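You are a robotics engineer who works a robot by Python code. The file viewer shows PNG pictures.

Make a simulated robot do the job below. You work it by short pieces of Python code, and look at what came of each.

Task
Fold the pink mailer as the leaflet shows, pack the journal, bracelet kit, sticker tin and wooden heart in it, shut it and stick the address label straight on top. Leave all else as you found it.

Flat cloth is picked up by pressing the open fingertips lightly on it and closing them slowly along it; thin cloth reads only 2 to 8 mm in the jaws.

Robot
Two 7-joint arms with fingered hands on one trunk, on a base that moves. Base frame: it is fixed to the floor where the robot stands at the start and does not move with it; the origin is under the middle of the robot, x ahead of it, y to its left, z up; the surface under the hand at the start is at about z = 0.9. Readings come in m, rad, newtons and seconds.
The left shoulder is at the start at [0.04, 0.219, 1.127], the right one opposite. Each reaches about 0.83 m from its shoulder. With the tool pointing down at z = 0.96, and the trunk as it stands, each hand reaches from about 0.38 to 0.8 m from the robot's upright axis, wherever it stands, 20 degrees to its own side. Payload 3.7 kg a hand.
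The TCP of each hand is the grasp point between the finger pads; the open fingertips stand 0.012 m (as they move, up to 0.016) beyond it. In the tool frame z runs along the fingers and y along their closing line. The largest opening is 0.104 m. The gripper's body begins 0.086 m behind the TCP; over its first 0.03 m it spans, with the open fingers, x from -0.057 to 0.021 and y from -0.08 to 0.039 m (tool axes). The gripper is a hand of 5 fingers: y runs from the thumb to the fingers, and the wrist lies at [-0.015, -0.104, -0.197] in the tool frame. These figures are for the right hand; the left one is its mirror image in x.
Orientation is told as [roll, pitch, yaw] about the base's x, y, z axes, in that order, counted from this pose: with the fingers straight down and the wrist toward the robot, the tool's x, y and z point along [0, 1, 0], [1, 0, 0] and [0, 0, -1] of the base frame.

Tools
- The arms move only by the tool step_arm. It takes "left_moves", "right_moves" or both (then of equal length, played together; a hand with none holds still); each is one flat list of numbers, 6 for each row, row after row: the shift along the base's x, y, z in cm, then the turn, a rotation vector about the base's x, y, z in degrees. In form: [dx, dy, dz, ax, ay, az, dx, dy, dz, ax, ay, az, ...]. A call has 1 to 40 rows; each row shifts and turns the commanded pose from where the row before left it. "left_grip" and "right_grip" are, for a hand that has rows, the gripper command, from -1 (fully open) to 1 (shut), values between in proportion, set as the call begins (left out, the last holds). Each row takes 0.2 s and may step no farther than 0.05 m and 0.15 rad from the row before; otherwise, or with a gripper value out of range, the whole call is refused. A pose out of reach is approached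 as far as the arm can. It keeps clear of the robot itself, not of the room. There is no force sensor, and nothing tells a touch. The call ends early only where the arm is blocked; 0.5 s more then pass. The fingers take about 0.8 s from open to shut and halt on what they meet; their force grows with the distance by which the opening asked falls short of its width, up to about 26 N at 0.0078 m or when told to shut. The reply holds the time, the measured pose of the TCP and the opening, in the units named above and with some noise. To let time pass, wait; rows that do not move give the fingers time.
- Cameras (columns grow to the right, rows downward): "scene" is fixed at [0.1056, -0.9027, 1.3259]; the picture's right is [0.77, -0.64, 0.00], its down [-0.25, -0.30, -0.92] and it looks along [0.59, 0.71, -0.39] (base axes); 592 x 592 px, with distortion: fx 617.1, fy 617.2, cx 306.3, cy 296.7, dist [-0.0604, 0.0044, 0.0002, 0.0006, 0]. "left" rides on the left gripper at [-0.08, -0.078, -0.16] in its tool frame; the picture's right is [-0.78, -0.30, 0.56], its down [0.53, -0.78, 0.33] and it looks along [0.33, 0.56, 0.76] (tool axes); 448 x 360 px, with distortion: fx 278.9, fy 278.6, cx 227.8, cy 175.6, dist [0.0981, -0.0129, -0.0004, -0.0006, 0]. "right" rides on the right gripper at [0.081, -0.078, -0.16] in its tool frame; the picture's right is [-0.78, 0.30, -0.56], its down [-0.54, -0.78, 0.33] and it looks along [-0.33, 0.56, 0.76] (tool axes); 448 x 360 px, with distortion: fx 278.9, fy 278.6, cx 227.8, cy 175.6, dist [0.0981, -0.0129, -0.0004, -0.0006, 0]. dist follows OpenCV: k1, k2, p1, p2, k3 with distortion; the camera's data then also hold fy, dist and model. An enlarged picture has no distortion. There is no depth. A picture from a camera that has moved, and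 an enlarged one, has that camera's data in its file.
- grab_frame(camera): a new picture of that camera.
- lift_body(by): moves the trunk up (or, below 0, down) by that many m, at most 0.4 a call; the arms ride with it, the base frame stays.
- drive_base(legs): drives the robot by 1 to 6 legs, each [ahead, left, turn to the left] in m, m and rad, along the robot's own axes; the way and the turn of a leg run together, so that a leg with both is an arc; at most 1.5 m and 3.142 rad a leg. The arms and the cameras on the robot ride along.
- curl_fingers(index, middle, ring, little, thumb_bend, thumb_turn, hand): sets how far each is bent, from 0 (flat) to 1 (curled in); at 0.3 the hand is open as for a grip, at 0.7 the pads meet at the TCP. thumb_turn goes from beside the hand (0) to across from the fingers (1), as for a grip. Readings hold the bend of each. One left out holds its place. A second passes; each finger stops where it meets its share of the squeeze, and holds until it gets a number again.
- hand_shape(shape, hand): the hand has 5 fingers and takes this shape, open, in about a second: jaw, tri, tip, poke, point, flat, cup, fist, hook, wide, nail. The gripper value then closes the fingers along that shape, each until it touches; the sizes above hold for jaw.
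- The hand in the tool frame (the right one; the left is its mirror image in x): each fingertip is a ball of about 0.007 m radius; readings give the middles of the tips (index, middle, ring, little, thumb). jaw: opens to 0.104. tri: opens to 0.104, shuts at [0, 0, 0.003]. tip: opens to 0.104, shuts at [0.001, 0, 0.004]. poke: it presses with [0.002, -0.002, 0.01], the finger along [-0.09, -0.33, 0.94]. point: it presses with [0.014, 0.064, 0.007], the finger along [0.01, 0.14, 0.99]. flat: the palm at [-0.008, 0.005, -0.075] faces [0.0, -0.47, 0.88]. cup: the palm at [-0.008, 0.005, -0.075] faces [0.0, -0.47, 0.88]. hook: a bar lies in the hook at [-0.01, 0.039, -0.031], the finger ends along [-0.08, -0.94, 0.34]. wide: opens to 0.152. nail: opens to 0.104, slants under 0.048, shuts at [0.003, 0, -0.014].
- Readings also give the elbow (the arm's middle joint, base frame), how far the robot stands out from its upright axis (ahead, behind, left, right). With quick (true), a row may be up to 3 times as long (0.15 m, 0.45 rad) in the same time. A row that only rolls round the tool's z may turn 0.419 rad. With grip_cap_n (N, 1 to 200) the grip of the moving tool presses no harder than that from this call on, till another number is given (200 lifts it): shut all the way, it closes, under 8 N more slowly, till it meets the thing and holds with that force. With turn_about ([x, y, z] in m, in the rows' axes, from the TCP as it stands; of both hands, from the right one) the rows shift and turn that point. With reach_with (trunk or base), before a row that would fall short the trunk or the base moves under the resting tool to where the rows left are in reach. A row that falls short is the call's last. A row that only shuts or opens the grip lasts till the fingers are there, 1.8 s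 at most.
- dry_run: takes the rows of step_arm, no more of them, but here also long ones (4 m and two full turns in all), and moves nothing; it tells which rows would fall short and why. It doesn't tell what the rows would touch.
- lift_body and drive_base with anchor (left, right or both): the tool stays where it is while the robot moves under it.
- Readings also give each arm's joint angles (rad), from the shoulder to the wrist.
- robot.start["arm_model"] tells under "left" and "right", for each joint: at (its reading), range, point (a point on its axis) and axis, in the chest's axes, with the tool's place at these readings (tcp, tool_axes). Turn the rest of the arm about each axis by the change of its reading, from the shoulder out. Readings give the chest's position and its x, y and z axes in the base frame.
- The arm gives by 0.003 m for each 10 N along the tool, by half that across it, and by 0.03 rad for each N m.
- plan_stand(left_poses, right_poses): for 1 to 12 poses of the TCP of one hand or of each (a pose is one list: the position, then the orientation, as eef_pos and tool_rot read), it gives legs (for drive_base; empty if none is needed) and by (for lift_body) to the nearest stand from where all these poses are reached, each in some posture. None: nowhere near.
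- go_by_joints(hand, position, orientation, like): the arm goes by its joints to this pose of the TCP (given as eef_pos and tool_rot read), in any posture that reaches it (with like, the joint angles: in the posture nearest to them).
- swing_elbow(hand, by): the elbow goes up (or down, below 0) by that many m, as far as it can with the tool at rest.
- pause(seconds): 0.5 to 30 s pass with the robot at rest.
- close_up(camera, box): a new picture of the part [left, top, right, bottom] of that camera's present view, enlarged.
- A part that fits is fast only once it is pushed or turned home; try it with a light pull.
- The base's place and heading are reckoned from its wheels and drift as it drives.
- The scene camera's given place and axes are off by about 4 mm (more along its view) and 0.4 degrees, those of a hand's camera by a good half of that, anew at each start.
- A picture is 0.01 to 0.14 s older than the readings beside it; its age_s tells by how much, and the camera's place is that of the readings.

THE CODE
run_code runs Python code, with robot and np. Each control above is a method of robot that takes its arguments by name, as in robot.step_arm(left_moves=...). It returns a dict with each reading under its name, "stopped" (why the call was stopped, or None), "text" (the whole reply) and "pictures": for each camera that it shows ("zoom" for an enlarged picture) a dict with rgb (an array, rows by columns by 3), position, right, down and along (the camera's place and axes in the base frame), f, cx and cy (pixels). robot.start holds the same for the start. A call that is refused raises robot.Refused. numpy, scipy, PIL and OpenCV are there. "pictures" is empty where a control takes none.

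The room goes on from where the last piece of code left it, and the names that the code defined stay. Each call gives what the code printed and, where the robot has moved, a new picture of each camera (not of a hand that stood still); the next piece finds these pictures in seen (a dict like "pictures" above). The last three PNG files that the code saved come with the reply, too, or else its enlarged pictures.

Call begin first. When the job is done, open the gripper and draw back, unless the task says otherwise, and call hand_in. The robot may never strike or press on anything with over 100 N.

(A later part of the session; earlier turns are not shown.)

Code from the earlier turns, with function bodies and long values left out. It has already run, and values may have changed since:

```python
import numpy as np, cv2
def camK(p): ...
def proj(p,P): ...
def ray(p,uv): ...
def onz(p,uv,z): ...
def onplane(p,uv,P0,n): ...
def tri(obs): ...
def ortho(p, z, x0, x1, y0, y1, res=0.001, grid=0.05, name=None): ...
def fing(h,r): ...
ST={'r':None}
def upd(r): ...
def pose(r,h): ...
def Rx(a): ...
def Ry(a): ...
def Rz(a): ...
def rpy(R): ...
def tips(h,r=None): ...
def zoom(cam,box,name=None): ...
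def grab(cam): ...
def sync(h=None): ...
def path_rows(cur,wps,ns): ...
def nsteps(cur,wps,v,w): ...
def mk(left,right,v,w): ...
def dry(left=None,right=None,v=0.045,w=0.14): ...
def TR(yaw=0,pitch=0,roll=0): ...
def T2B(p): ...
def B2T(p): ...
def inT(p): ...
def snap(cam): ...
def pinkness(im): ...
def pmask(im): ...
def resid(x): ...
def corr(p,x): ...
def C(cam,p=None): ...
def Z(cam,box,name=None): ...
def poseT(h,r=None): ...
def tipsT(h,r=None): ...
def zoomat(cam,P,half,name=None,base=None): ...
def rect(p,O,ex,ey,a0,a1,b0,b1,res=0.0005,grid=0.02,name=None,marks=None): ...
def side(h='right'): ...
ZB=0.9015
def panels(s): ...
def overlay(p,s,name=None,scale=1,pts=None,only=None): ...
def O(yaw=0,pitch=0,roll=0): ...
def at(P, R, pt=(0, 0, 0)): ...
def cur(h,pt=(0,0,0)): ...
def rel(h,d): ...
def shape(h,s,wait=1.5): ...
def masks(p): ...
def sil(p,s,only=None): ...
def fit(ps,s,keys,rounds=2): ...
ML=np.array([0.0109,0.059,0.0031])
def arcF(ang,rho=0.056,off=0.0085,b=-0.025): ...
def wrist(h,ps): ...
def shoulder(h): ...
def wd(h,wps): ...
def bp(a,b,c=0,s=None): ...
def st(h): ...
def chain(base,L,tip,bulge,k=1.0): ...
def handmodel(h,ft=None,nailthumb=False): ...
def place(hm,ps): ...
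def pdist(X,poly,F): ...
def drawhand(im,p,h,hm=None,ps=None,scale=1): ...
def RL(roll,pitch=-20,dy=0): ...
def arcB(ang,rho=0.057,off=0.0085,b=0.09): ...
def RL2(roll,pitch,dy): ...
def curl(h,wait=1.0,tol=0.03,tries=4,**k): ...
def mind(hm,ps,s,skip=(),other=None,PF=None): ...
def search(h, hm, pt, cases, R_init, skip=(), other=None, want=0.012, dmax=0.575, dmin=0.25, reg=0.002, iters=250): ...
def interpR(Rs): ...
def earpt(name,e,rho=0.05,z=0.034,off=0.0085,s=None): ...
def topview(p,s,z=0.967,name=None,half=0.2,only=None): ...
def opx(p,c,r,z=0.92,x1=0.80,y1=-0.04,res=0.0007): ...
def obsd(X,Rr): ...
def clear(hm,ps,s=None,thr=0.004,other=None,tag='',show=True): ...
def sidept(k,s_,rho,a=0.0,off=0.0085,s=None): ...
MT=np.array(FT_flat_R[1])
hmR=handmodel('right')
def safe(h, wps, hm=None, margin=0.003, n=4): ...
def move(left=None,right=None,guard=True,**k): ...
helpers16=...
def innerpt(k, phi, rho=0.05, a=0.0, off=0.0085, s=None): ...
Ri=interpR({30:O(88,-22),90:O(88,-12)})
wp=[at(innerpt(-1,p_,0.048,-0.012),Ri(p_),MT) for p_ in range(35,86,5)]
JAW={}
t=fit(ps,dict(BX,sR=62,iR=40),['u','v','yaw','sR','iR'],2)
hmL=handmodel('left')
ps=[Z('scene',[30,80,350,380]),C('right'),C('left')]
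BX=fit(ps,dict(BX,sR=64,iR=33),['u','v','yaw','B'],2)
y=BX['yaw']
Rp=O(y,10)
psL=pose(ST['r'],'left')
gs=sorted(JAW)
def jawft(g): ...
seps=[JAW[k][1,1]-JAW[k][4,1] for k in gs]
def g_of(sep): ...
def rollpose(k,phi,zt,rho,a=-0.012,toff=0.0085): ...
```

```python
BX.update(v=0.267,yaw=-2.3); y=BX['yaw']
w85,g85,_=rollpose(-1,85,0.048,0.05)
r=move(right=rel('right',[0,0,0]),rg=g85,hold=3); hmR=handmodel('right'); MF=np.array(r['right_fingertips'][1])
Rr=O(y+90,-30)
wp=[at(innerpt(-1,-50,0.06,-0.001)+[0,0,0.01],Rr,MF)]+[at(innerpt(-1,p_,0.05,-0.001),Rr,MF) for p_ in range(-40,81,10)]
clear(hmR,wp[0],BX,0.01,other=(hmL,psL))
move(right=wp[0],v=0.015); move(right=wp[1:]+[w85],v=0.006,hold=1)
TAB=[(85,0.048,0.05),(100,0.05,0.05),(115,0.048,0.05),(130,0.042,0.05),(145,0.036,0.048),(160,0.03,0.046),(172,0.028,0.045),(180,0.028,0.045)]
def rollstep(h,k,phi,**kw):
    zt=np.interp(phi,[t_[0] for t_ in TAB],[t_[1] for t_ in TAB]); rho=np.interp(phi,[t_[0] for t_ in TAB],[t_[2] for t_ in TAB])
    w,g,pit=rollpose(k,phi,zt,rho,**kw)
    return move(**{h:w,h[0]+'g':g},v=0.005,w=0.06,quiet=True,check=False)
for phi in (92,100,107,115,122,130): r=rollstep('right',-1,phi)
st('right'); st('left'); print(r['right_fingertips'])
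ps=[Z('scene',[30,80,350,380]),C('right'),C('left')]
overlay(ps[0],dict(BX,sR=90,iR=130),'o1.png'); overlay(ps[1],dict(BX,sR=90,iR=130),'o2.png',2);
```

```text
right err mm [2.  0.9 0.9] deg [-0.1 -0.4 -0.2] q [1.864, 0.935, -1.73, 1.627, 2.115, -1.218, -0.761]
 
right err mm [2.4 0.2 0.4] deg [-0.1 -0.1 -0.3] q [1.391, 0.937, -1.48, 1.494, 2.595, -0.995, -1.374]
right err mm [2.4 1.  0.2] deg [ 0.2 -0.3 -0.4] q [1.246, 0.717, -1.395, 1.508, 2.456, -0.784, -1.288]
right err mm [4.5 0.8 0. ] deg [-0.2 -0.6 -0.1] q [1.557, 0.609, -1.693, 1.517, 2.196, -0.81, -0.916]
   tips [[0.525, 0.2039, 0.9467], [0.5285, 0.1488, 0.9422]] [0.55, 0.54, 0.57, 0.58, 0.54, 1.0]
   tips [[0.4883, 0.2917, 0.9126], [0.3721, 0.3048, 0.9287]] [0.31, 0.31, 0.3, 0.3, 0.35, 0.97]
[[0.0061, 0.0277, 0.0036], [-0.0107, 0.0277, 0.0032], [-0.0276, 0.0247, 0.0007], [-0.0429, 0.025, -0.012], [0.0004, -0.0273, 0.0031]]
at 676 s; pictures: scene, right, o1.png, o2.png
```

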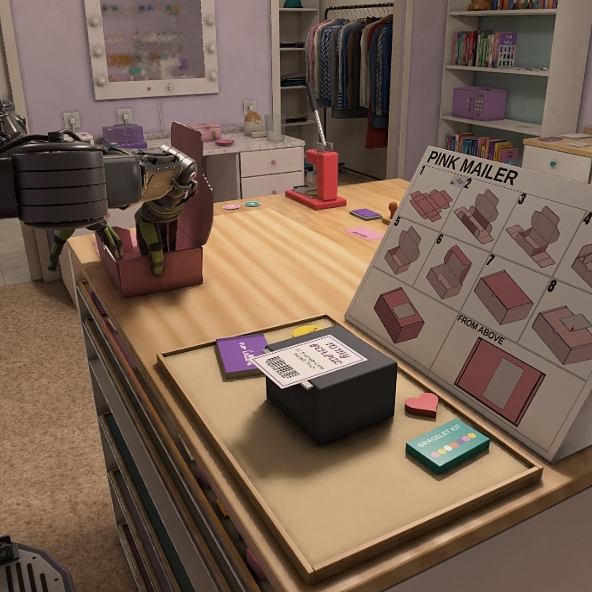

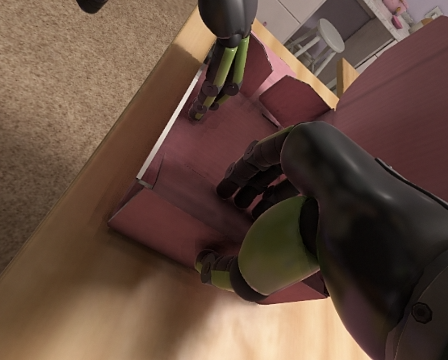

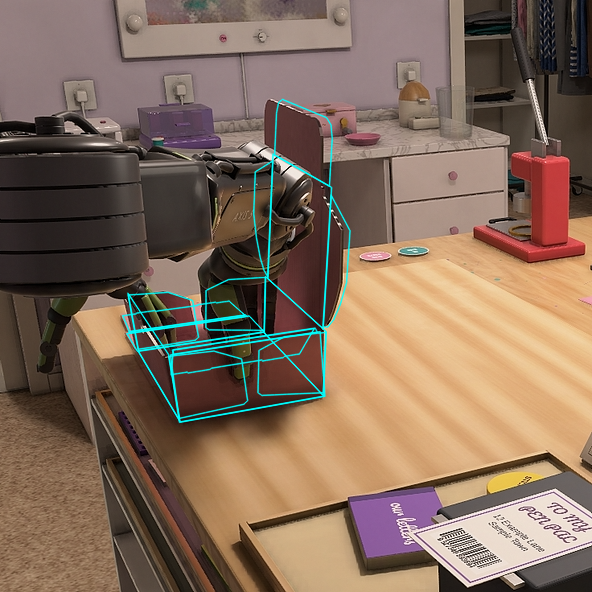

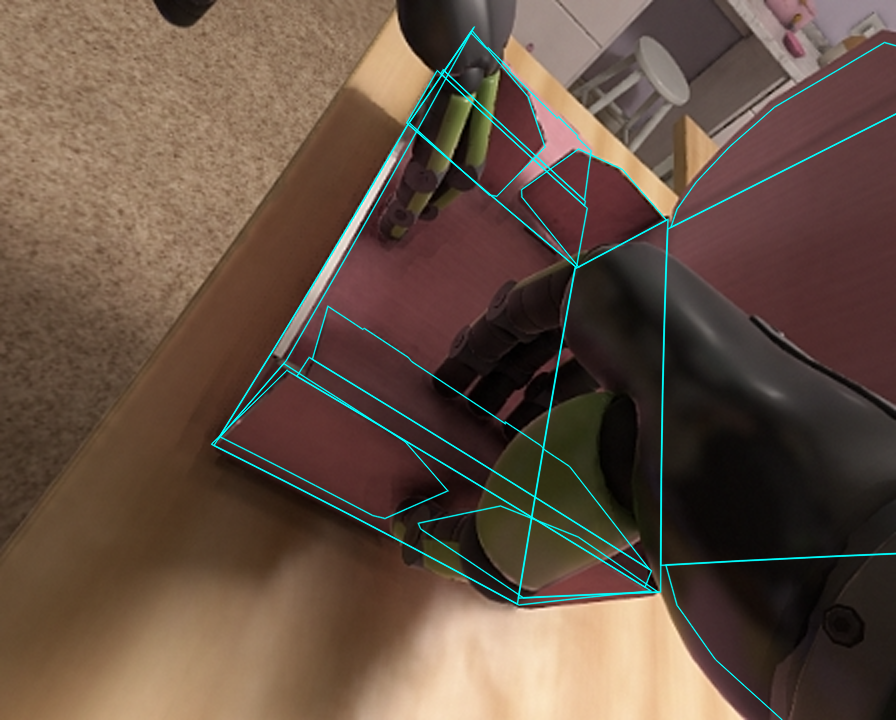

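```python
for phi in (137,145,152,160,166,172,177):
    r=rollstep('right',-1,phi); print(phi,r['right_grip_width'],np.round(tipsT('right')[[1,4]],4).tolist())
r=move(right=rel('right',[0,0,0]),rg=1,hold=6,grip_cap_n=200); print(r['right_grip_width'],r['right_fingertips'])
ps=[Z('scene',[30,80,350,380]),C('right'),C('left')]
overlay(ps[0],dict(BX,sR=90,iR=180),'o1.png'); 
zoomat('right',bp(-0.04,-0.1,0.04),0.06,'o2.png');
```

```text
137 0.0359 [[0.5424, 0.1985, 0.9393], [0.5293, 0.1492, 0.9382]]
145 0.0341 [[0.5434, 0.1937, 0.9391], [0.5297, 0.1494, 0.9382]]
152 0.0286 [[0.5418, 0.1859, 0.9348], [0.5293, 0.1479, 0.9349]]
160 0.0262 [[0.542, 0.1814, 0.9344], [0.5296, 0.1492, 0.9334]]
right err mm [3.6 1.5 4.3] deg [-0.1 -0.6 -0.1] q [1.637, 0.539, -1.817, 1.497, 2.096, -0.848, -0.799]
166 0.0217 [[0.5423, 0.1798, 0.935], [0.5302, 0.1489, 0.9345]]
right err mm [3.7 3.4 4.3] deg [ 0.  -0.3 -0.1] q [1.644, 0.532, -1.822, 1.492, 2.091, -0.862, -0.792]
172 0.0192 [[0.5429, 0.1791, 0.9327], [0.5305, 0.1503, 0.9342]]
right err mm [4.  4.  5.9] deg [ 0.3 -0.7  0.1] q [1.669, 0.504, -1.845, 1.484, 2.065, -0.887, -0.756]
177 0.0172 [[0.5428, 0.1763, 0.9335], [0.5309, 0.1492, 0.9358]]
right err mm [3.2 2.1 4.3] deg [-0.  -0.6  0. ] q [1.67, 0.504, -1.847, 1.485, 2.061, -0.888, -0.75]
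0.0157 [[0.0063, 0.0128, 0.0027], [-0.0114, 0.0139, 0.0015], [-0.0274, 0.0125, -0.0006], [-0.0417, 0.0128, -0.0124], [0.0003, -0.0107, 0.0017]]
at 687 s; pictures: scene, right, o1.png, o2.png
```

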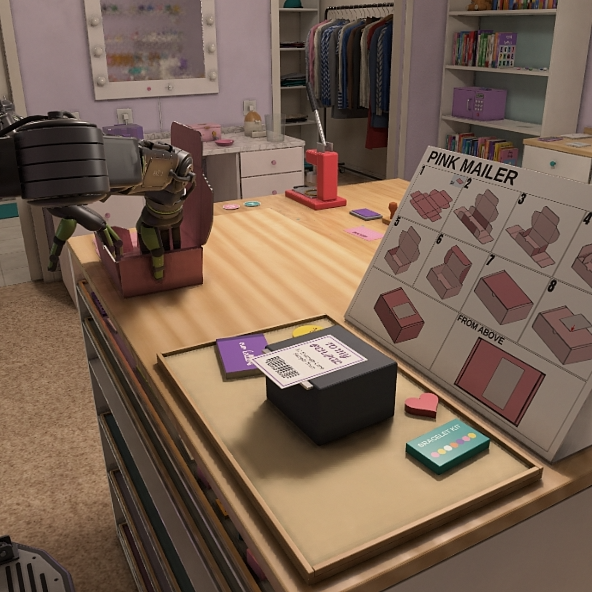

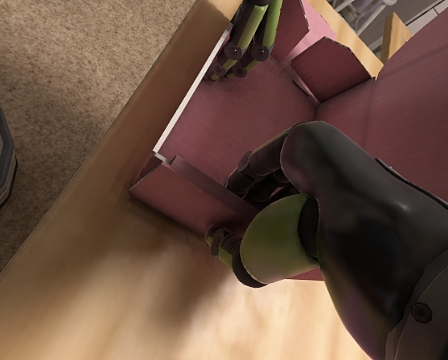

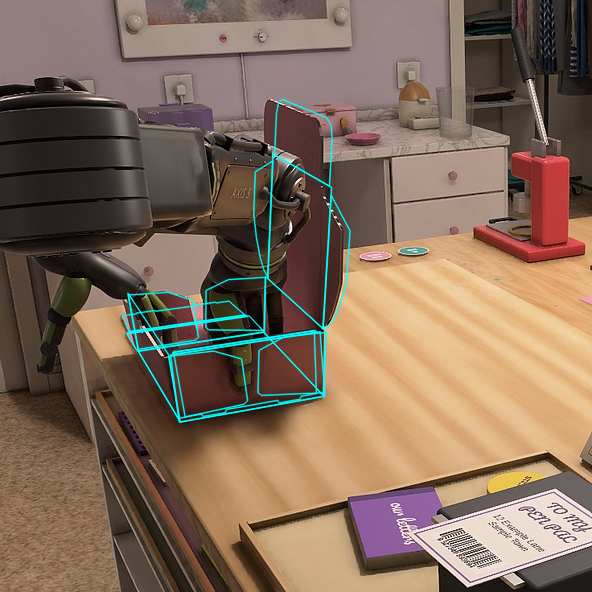

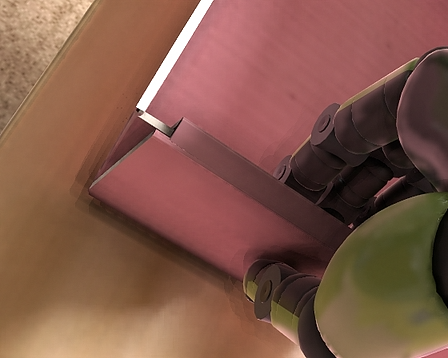

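```python
move(left=[at(bp(-0.052,0.04,0.02),Rp,ML),at(bp(-0.04,0.04,0.04),Rp,ML),at(bp(-0.04,0.06,0.11),Rp,ML)],v=0.012)
w=at(bp(-0.01,0.09,0.105),O(y-55,-5)); clear(hmL,w,dict(BX,B=88,sR=90,iR=180),0.015,other=(handmodel('right'),pose(ST['r'],'right')))
move(left=w,v=0.015); robot.pause(seconds=0.5)
z=zoomat('left',bp(0,-0.105,0.02),0.07); overlay(z,dict(BX,sR=90,iR=180,B=88),'o1.png',2,only=['base']);
```

```text
left err mm [-3.3 -2.9 -1.6] deg [ 0.2  0.1 -0.5] q [1.721, 0.742, -1.529, 2.175, 1.283, -1.538, 1.381]
 littleT/lid:12 little2/lid:14
left err mm [-3.  -3.9 -1.8] deg [ 0.1 -0.2 -0.1] q [1.529, 0.955, -1.466, 1.813, 1.682, -0.92, -0.183]
at 695 s; pictures: scene, right, left, o1.png
```

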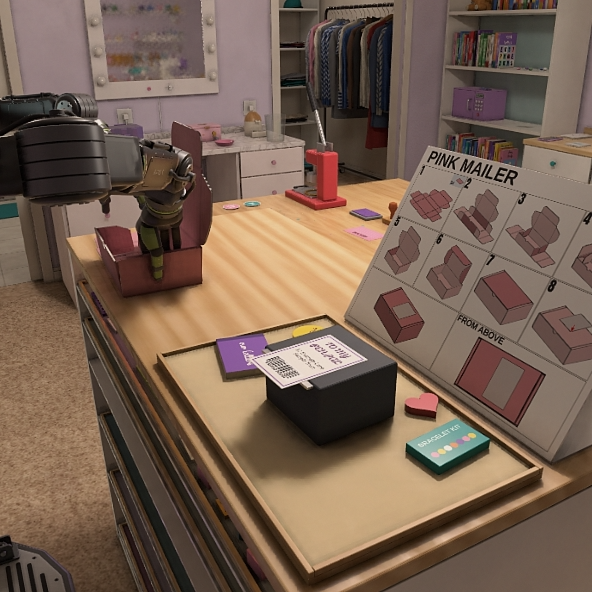

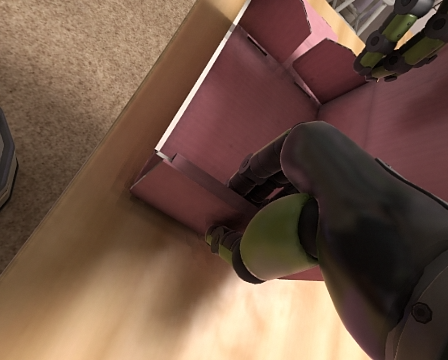

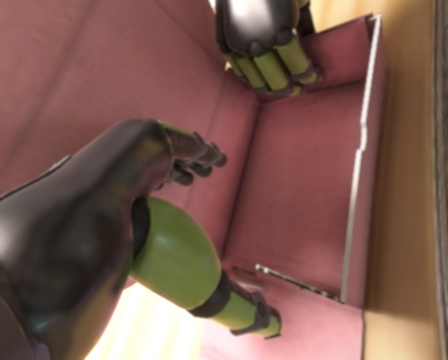

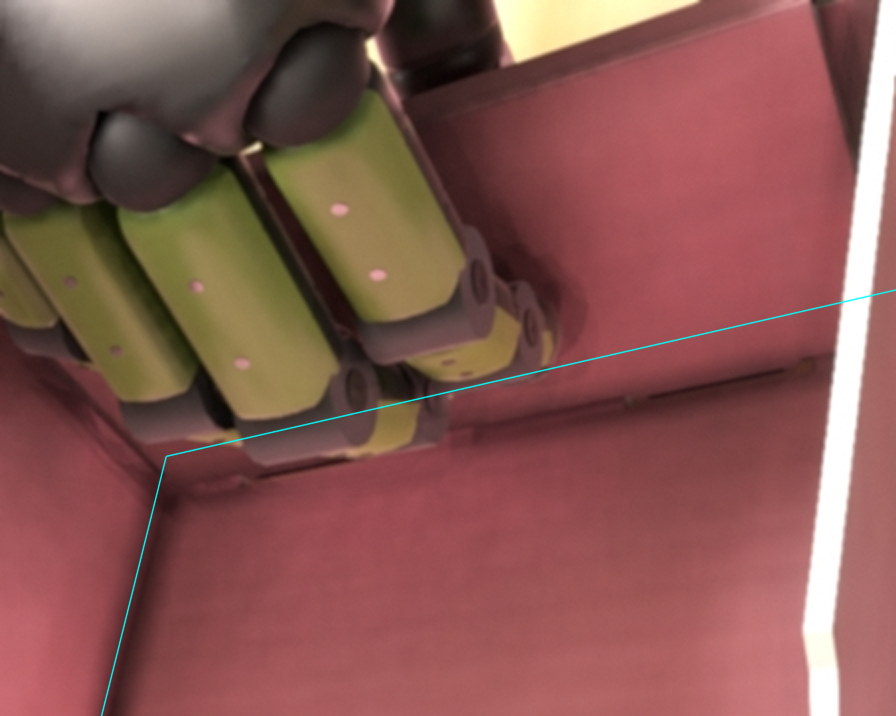

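```python
P_,R_=cur('right'); print(P_, poseT('right')[0])
r=move(right=rel('right',[0,0,0.003]),rg=0.62,hold=4); print(r['right_grip_width'])
r=move(right=at(bp(-0.014,-0.1125,0.0195),O(y+90,0)),v=0.003,hold=1); print(r['right_grip_width'],np.round(tipsT('right')[[1,4]],4).tolist())
r=move(right=rel('right',[0,0,0]),rg=1,hold=8); print(r['right_grip_width'],r['right_fingertips'],np.round(tipsT('right')[[1,4]],4).tolist())
z=zoomat('left',bp(0,-0.105,0.02),0.07); overlay(z,dict(BX,sR=90,iR=180,B=88),'o1.png',2,only=['base']);
```

```text
[0.52703224 0.15849313 0.93057264] [0.52923307 0.16094002 0.9335    ]
right err mm [1.  1.2 0.1] deg [-0.1 -0.5 -0.2] q [1.688, 0.517, -1.862, 1.515, 2.059, -0.876, -0.73]
0.0199
right err mm [1.7 1.2 0.9] deg [-0.3 -0.3 -0.2] q [1.621, 0.569, -1.829, 1.531, 2.075, -0.829, -0.798]
0.0199 [[0.5382, 0.1726, 0.9165], [0.5271, 0.1399, 0.9179]]
right err mm [1.7 1.2 1. ] deg [-0.2 -0.4 -0.2] q [1.621, 0.567, -1.831, 1.531, 2.073, -0.829, -0.798]
0.0042 [[0.0103, 0.0082, 0.0044], [-0.01, 0.0083, 0.0026], [-0.0273, 0.0063, -0.0004], [-0.0423, 0.0046, -0.0126], [0.0033, -0.0102, 0.0029]] [[0.537, 0.1642, 0.9179], [0.5229, 0.1463, 0.9176]]
at 704 s; pictures: scene, right, o1.png
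```

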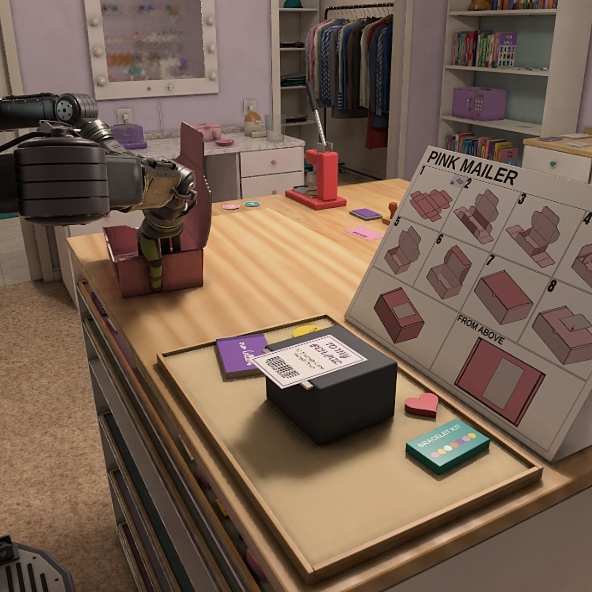

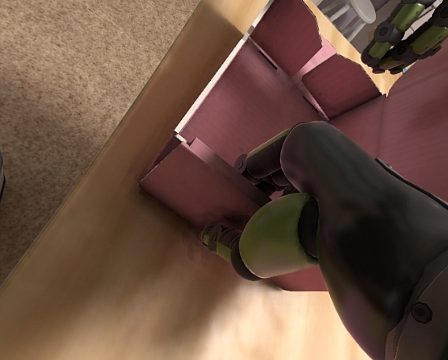

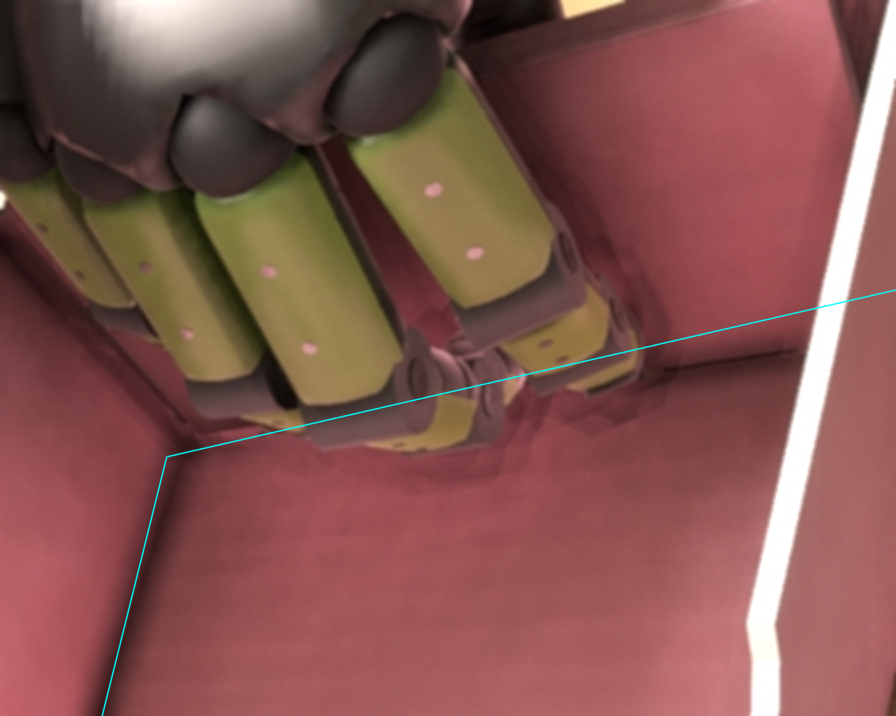

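```python
r=move(right=rel('right',[0,0,0]),rg=0.6,hold=4)
r=move(right=rel('right',[0,0,0]),rg=0.2,hold=4)
move(right=rel('right',[0,0,0.09]),v=0.012)
move(right=at(bp(-0.07,-0.14,0.14),O(y+35,10)),v=0.02)
robot.pause(seconds=1)
ps=[Z('scene',[30,80,350,380]),C('right'),C('left')]
BX=fit(ps,dict(BX,sR=90,iR=180,B=88,F=88,yaw=-7,eFR=90,eBR=90),['u','v','yaw','B','lid'],3)
overlay(ps[0],BX,'o1.png'); z=zoomat('left',bp(0,-0.105,0.02),0.08); overlay(z,BX,'o2.png',2,only=['base']); overlay(ps[1],BX,'o3.png',2);
```

```text
right err mm [1.7 1.2 1. ] deg [-0.2 -0.3 -0.2] q [1.621, 0.567, -1.831, 1.531, 2.073, -0.829, -0.798]
right err mm [1.7 1.2 1. ] deg [-0.2 -0.3 -0.2] q [1.621, 0.567, -1.831, 1.531, 2.075, -0.829, -0.798]
right err mm [1.8 2.2 0.9] deg [-0.2 -0.3 -0.2] q [1.778, 0.579, -1.775, 1.543, 2.155, -0.969, -0.735]
right err mm [2.8 0.9 0.5] deg [-0.6  0.1 -0.2] q [2.278, 0.55, -2.159, 1.988, 1.721, -0.85, 0.782]
{'u': 0.5517, 'v': 0.2633, 'yaw': -7.4, 'B': 87.5, 'lid': -2.8}
at 719 s; pictures: scene, right, o1.png, o2.png, o3.png
```

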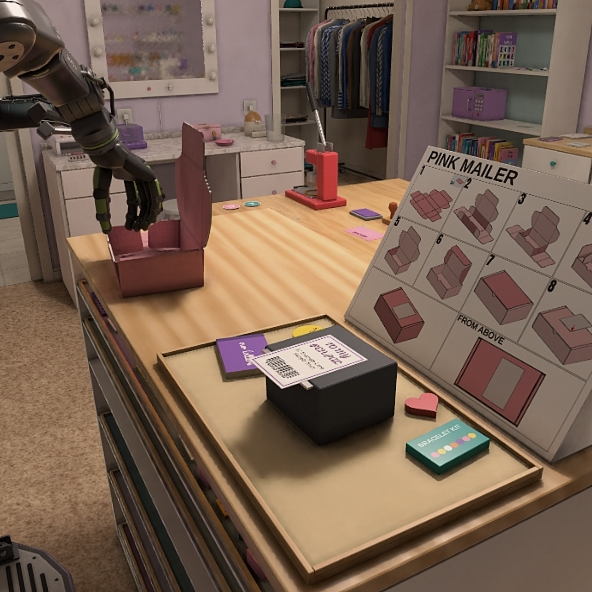

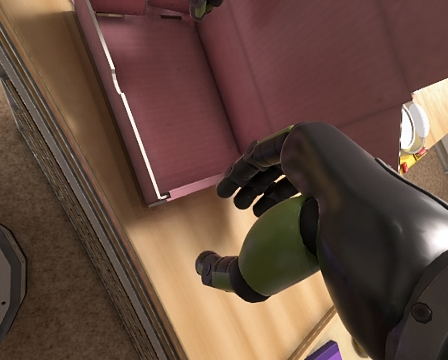

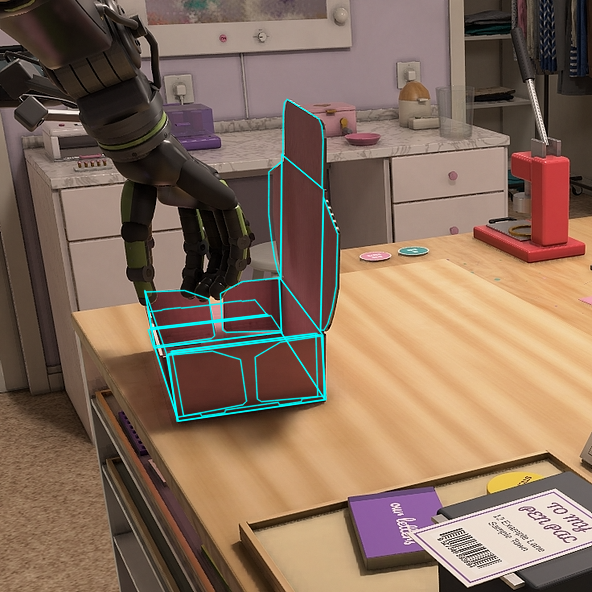

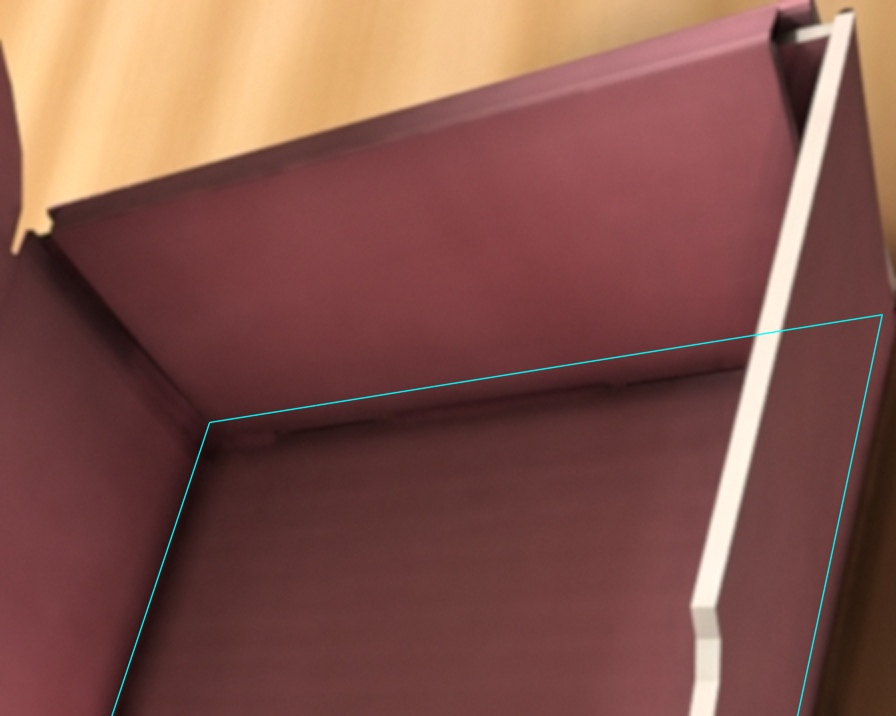

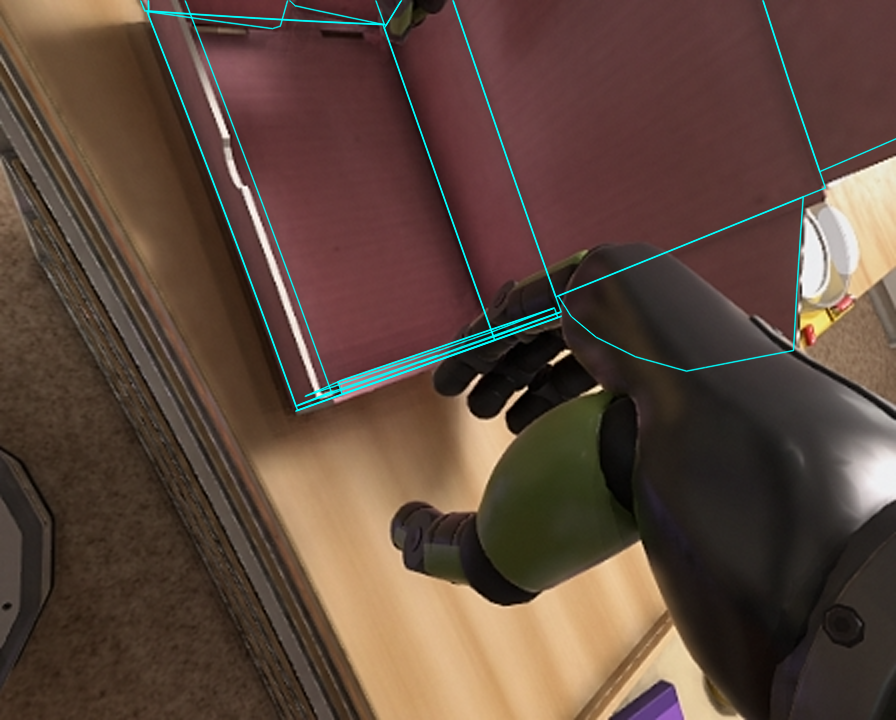

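```python
BX['F']=85; y=BX['yaw']
move(left=at([0.46,0.50,1.06],O(-55,-5)),v=0.03)
r=shape('left','flat',2.5); FT_flat_L=r['left_fingertips']; MTL=np.array(FT_flat_L[1]); hmL=handmodel('left')
r=shape('right','tri',2)
r=move(right=at(bp(-0.077,0.0,0.10),O(y,0)),rg=0.2,hold=5,v=0.025)
topview(C('right'),BX,name='o3.png')
move(right=at(bp(-0.076,0.0,0.044),O(y,0)),v=0.012)
r=move(right=rel('right',[0,0,0]),rg=1,hold=6,grip_cap_n=22); print(r['right_grip_width'],r['right_bend'],r['right_fingertips'])
G0=cur('right')[0]; G1=np.array([0.478,0.185,G0[2]])
move(right=at(G1+[0,0,0.002],O(5,0)),v=0.005,w=0.02,hold=1)
move(right=at(G1+[0.012,0.001,0.022],O(5,8)),v=0.005,w=0.03)
move(right=at(G1+[0.023,0.002,0.044],O(5,16)),v=0.005,w=0.03,hold=1)
ps=[Z('scene',[30,80,350,380]),C('right'),C('left')]
t=fit(ps,dict(BX,v=0.19,u=0.55,yaw=3,z=0.925,pitch=17),['u','v','z','yaw','pitch','roll','B'],3)
overlay(ps[0],t,'o1.png'); overlay(ps[2],t,'o2.png',2); print(np.round(panels(t)[0]['iL'],3))
```

```text
left err mm [-2.6 -2.1 -1.2] deg [-0.  -0.2 -0.4] q [1.548, 1.407, -1.304, 1.936, 1.967, -1.131, -0.466]
left flat [0.01, 0.0, 0.0, 0.02, 0.32, 0.0] [[-0.0114, 0.0939, -0.0211], [0.0109, 0.1058, -0.0194], [0.0332, 0.0986, -0.0235], [0.0537, 0.0729, -0.0331], [-0.0395, 0.0575, -0.046]]
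right tri [0.3, 0.3, 0.95, 0.96, 0.35, 0.97] [[0.0088, 0.0588, 0.0031], [-0.0081, 0.0591, 0.0045], [-0.0252, -0.0074, -0.0553], [-0.0363, -0.0075, -0.0622], [-0.0002, -0.0584, 0.0006]]
right err mm [1.2 2.6 0.7] deg [-0.1  0.2 -0.3] q [2.112, -0.031, -2.016, 1.785, 1.393, -1.244, 1.979]
right err mm [ 2.2 -0.2  1.8] deg [-0.2  0.1 -0.3] q [1.929, -0.023, -2.016, 1.785, 1.211, -1.302, 2.042]
right err mm [ 2.3 -0.3  1.9] deg [-0.3  0.2 -0.4] q [1.929, -0.024, -2.016, 1.784, 1.213, -1.304, 2.04]
0.0 [0.7, 0.71, 1.0, 1.0, 0.7, 1.0] [[0.0132, 0.0042, 0.0037], [-0.0095, 0.0047, 0.0039], [-0.0236, -0.0065, -0.0649], [-0.0377, -0.0063, -0.0696], [0.0025, -0.0076, 0.0037]]
right err mm [ 2.   2.5 -1.6] deg [-0.3 -0.  -0.1] q [1.908, 0.335, -2.044, 2.051, 1.004, -1.189, 1.817]
right err mm [3.4 3.1 1.1] deg [-0.4  0.2 -0.1] q [1.95, 0.339, -1.995, 1.902, 1.288, -1.141, 1.573]
right err mm [1.6 1.5 0.5] deg [-0.2  0.2  0.1] q [1.943, 0.33, -1.929, 1.735, 1.524, -1.187, 1.33]
{'u': 0.5564, 'v': 0.1925, 'z': 0.9258, 'yaw': 8.9, 'pitch': 18.2, 'roll': -0.4, 'B': 87.0}
[[0.462 0.369 0.946]
 [0.454 0.435 0.945]
 [0.469 0.437 0.94 ]
 [0.47  0.441 0.939]
 [0.491 0.444 0.933]
 [0.492 0.441 0.932]
 [0.541 0.449 0.916]
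 [0.541 0.452 0.916]
 [0.562 0.455 0.909]
 [0.563 0.452 0.908]
 [0.578 0.455 0.903]
 [0.592 0.389 0.903]]
at 744 s; pictures: scene, right, left, o3.png, o1.png, o2.png
```

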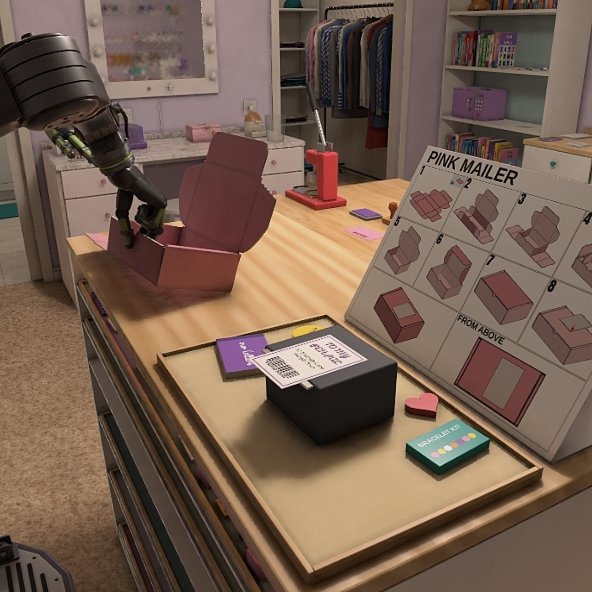

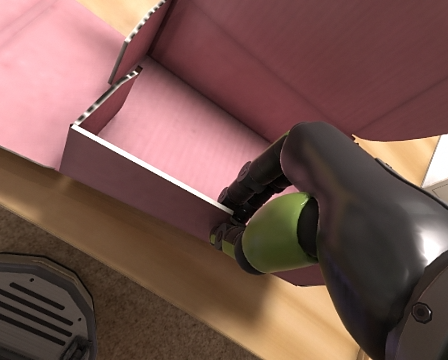

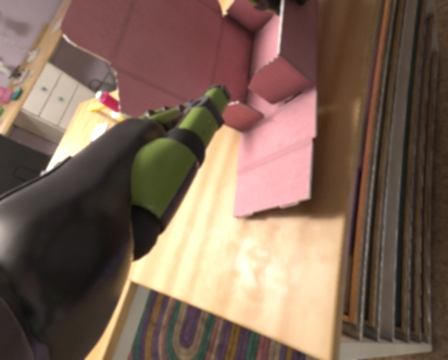

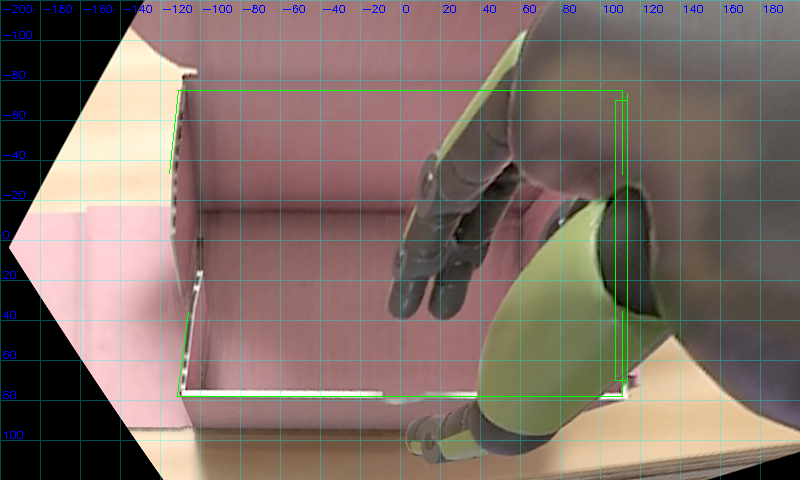

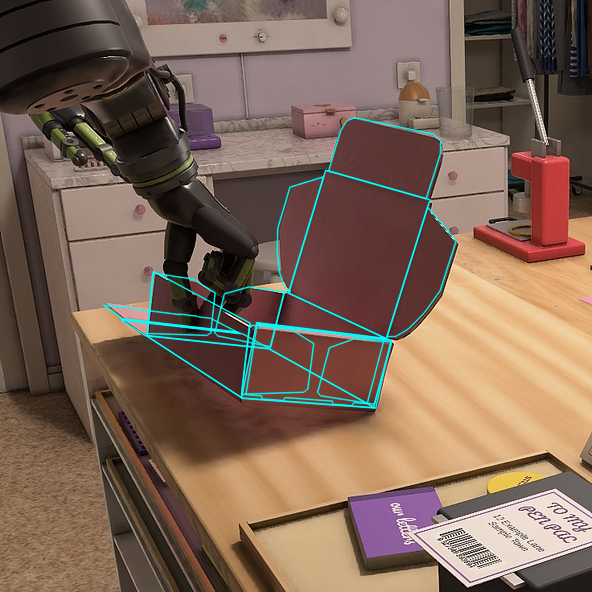

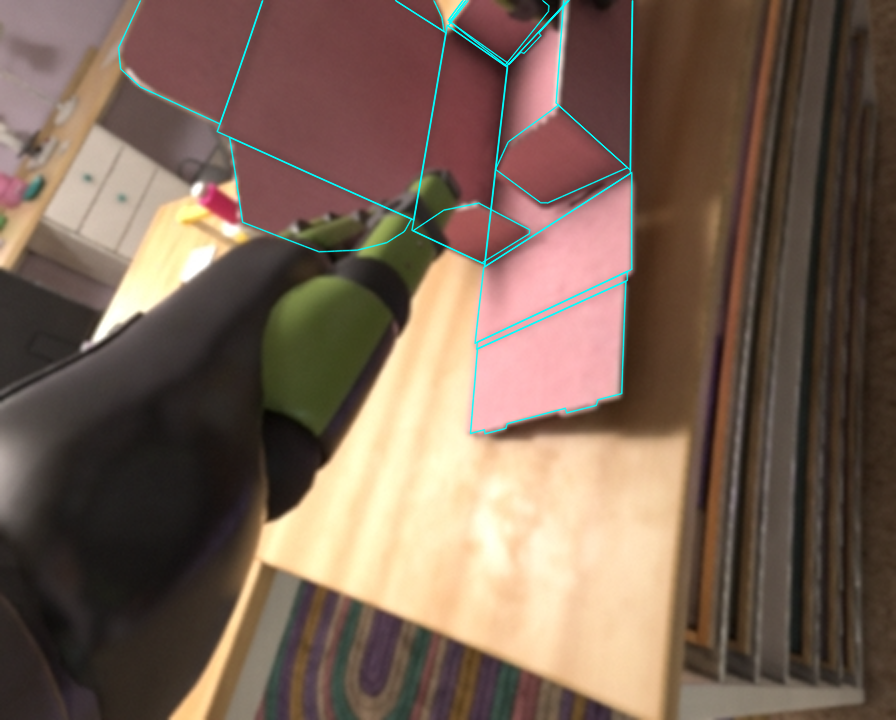

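```python
Rf=O(-85+9,-17)
wp=[at([0.465,0.49,1.0],O(-70,-10),MTL),at([0.465,0.48,0.93],Rf,MTL),at([0.469,0.465,0.914],Rf,MTL),at([0.477,0.415,0.914],Rf,MTL)]
hmR=handmodel('right'); psR=pose(ST['r'],'right')
for w in wp:
    o=clear(hmL,w,t,0.008,other=(hmR,psR)); wd('left',w); assert min(list(o.values())+[1])>-0.005
move(left=wp[:2],v=0.02); move(left=wp[2:],v=0.008)
move(right=at(G1+[0.012,0.001,0.022],O(5,8)),v=0.005,w=0.03)
move(right=at(G1+[0,0,-0.007],O(5,0)),v=0.004,w=0.03,hold=1)
ps=[Z('scene',[30,80,350,380]),C('right'),C('left')]
t=fit(ps,dict(t,z=ZB,pitch=0,roll=0,sL=10,iL=6,F=88),['u','v','yaw','sL','B'],2)
overlay(ps[0],t,'o1.png'); topview(ps[1],t,name='o2.png');
BX.update(u=t['u'],v=t['v'],yaw=t['yaw'],F=88); y=BX['yaw']
print((tipsT('left')[1]-bp(0,0))@Rz(y))
```

```text
wrist [0.388 0.715 1.138] d 0.428
 
  wrist [0.408 0.726 1.039] d 0.469
 indexT/table:5 middleT/table:7
  wrist [0.412 0.711 1.023] d 0.468
 ring2/iL:-5 ringT/iL:-4 middle2/iL:-1 indexT/table:5 middleT/iL:5 middle1/iL:7 middleT/table:7
  wrist [0.42  0.661 1.023] d 0.445
Traceback (most recent call last):
  File "code81", line 6, in <module>
    o=clear(hmL,w,t,0.008,other=(hmR,psR)); wd('left',w); assert min(list(o.values())+[1])>-0.005
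                                                                 ^^^^^^^^^^^^^^^^^^^^^^^^^^^^^^^^
AssertionError
at 744 s; pictures: none, as the robot has not moved
```

```python
wp=[at([0.46,0.49,1.0],O(-70,-10),MTL),at([0.458,0.48,0.93],Rf,MTL),at([0.461,0.465,0.913],Rf,MTL),at([0.468,0.419,0.913],Rf,MTL)]
for w in wp: clear(hmL,w,t,0.008,other=(hmR,psR))
move(left=wp[:2],v=0.02); move(left=wp[2:],v=0.008)
move(right=at(G1+[0.012,0.001,0.022],O(5,8)),v=0.005,w=0.03)
move(right=at(G1+[0,0,-0.007],O(5,0)),v=0.004,w=0.03,hold=1)
ps=[Z('scene',[30,80,350,380]),C('right'),C('left')]
t=fit(ps,dict(t,z=ZB,pitch=0,roll=0,sL=10,iL=6,F=88),['u','v','yaw','sL','B'],2)
overlay(ps[0],t,'o1.png'); topview(ps[1],t,name='o2.png');
BX.update(u=t['u'],v=t['v'],yaw=t['yaw'],F=88); y=BX['yaw']
print((tipsT('left')[1]-bp(0,0))@Rz(y))
```

```text
indexT/table:4 middleT/table:6
 ring2/iL:0 ringT/iL:0 indexT/table:4 middle2/iL:5 middleT/table:6
left err mm [-4.3 -1.3 -1.9] deg [ 0.1 -0.2  0.1] q [1.121, 1.457, -1.518, 1.576, 2.564, -1.045, -1.705]
left err mm [-3.9 -3.5 -1.7] deg [ 0.1 -0.1  0.1] q [1.066, 1.368, -1.508, 1.681, 2.494, -0.866, -1.609]
right err mm [ 2.4  2.3 -1.1] deg [-0.3  0.4 -0.2] q [1.929, 0.339, -1.993, 1.899, 1.272, -1.141, 1.573]
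right err mm [4.2 4.2 8.1] deg [-0.2 -0.2 -0.1] q [1.899, 0.321, -2.061, 2.035, 0.986, -1.171, 1.833]
{'u': 0.5501, 'v': 0.1975, 'yaw': 6.9, 'sL': 11.9, 'B': 86.9}
[-0.05956094  0.22658541  0.01157123]
at 753 s; pictures: scene, right, left, o1.png, o2.png
```

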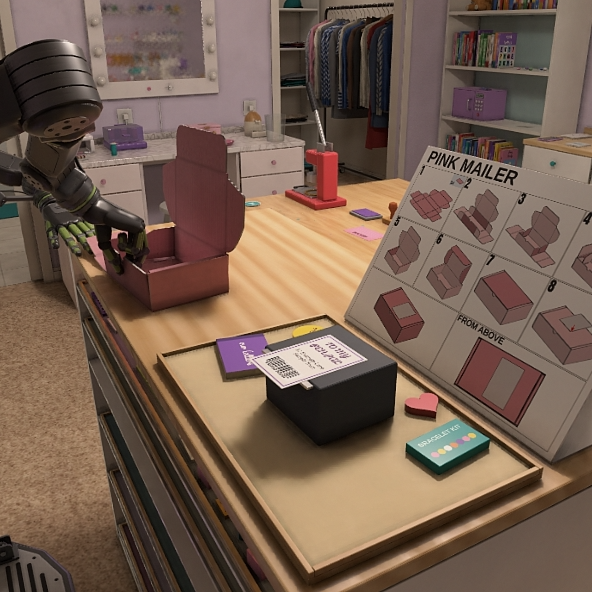

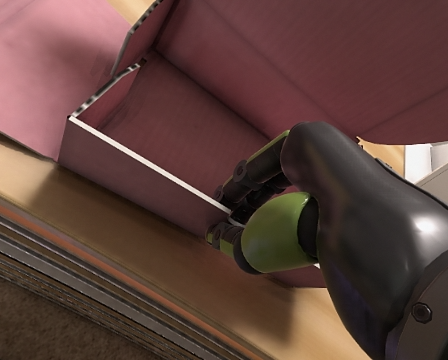

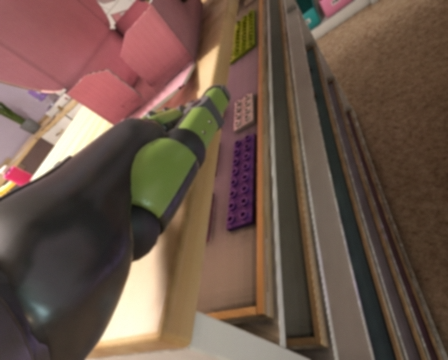

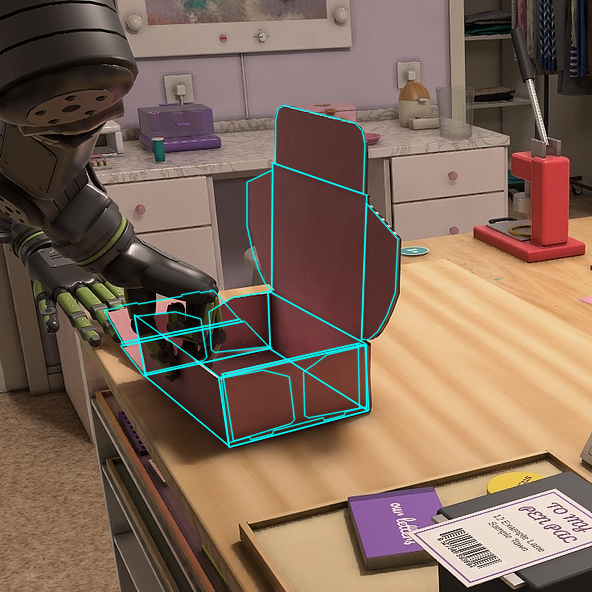

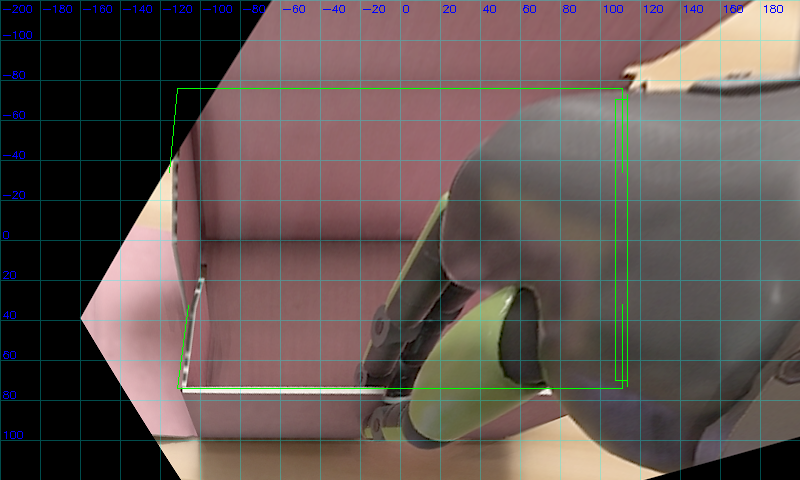

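```python
BX['v']=0.1955
Ri=interpR({10:O(y-85,-17),50:O(y-88,-22),100:O(y-88,-22)})
move(left=[at(sidept(1,s_,0.113,np.interp(s_,[10,35],[-0.052,-0.018])),Ri(s_),MTL) for s_ in range(12,61,4)],v=0.006,hold=1); st('right'); st('left')
move(left=[at(sidept(1,s_,0.114,-0.015),Ri(s_),MTL) for s_ in range(65,102,4)],v=0.006,hold=1); st('right'); st('left')
ps=[Z('scene',[30,80,350,380]),C('right'),C('left')]
overlay(ps[0],dict(BX,sL=88,iL=30),'o1.png'); overlay(ps[1],dict(BX,sL=88,iL=30),'o2.png',2);
```

```text
left err mm [-3.8 -3.3 -2.4] deg [-0.  -0.2  0.1] q [1.201, 1.215, -1.4, 1.599, 2.477, -1.018, -1.44]
   tips [[0.4865, 0.1986, 0.94], [0.4745, 0.1897, 0.9396]] [0.7, 0.71, 1.0, 1.0, 0.7, 1.0]
   tips [[0.4831, 0.3742, 0.9899], [0.4487, 0.4124, 0.9992]] [0.01, 0.0, 0.0, 0.03, 0.32, 0.0]
left err mm [-4.5 -2.1 -1.6] deg [-0.1 -0.2  0.2] q [1.278, 1.096, -1.431, 1.696, 2.37, -0.874, -1.229]
   tips [[0.4867, 0.1981, 0.9399], [0.475, 0.1902, 0.9402]] [0.7, 0.71, 1.0, 1.0, 0.7, 1.0]
   tips [[0.4942, 0.2984, 1.0104], [0.4603, 0.3373, 1.0199]] [0.01, 0.01, 0.0, 0.02, 0.32, 0.0]
at 764 s; pictures: scene, left, o1.png, o2.png
```

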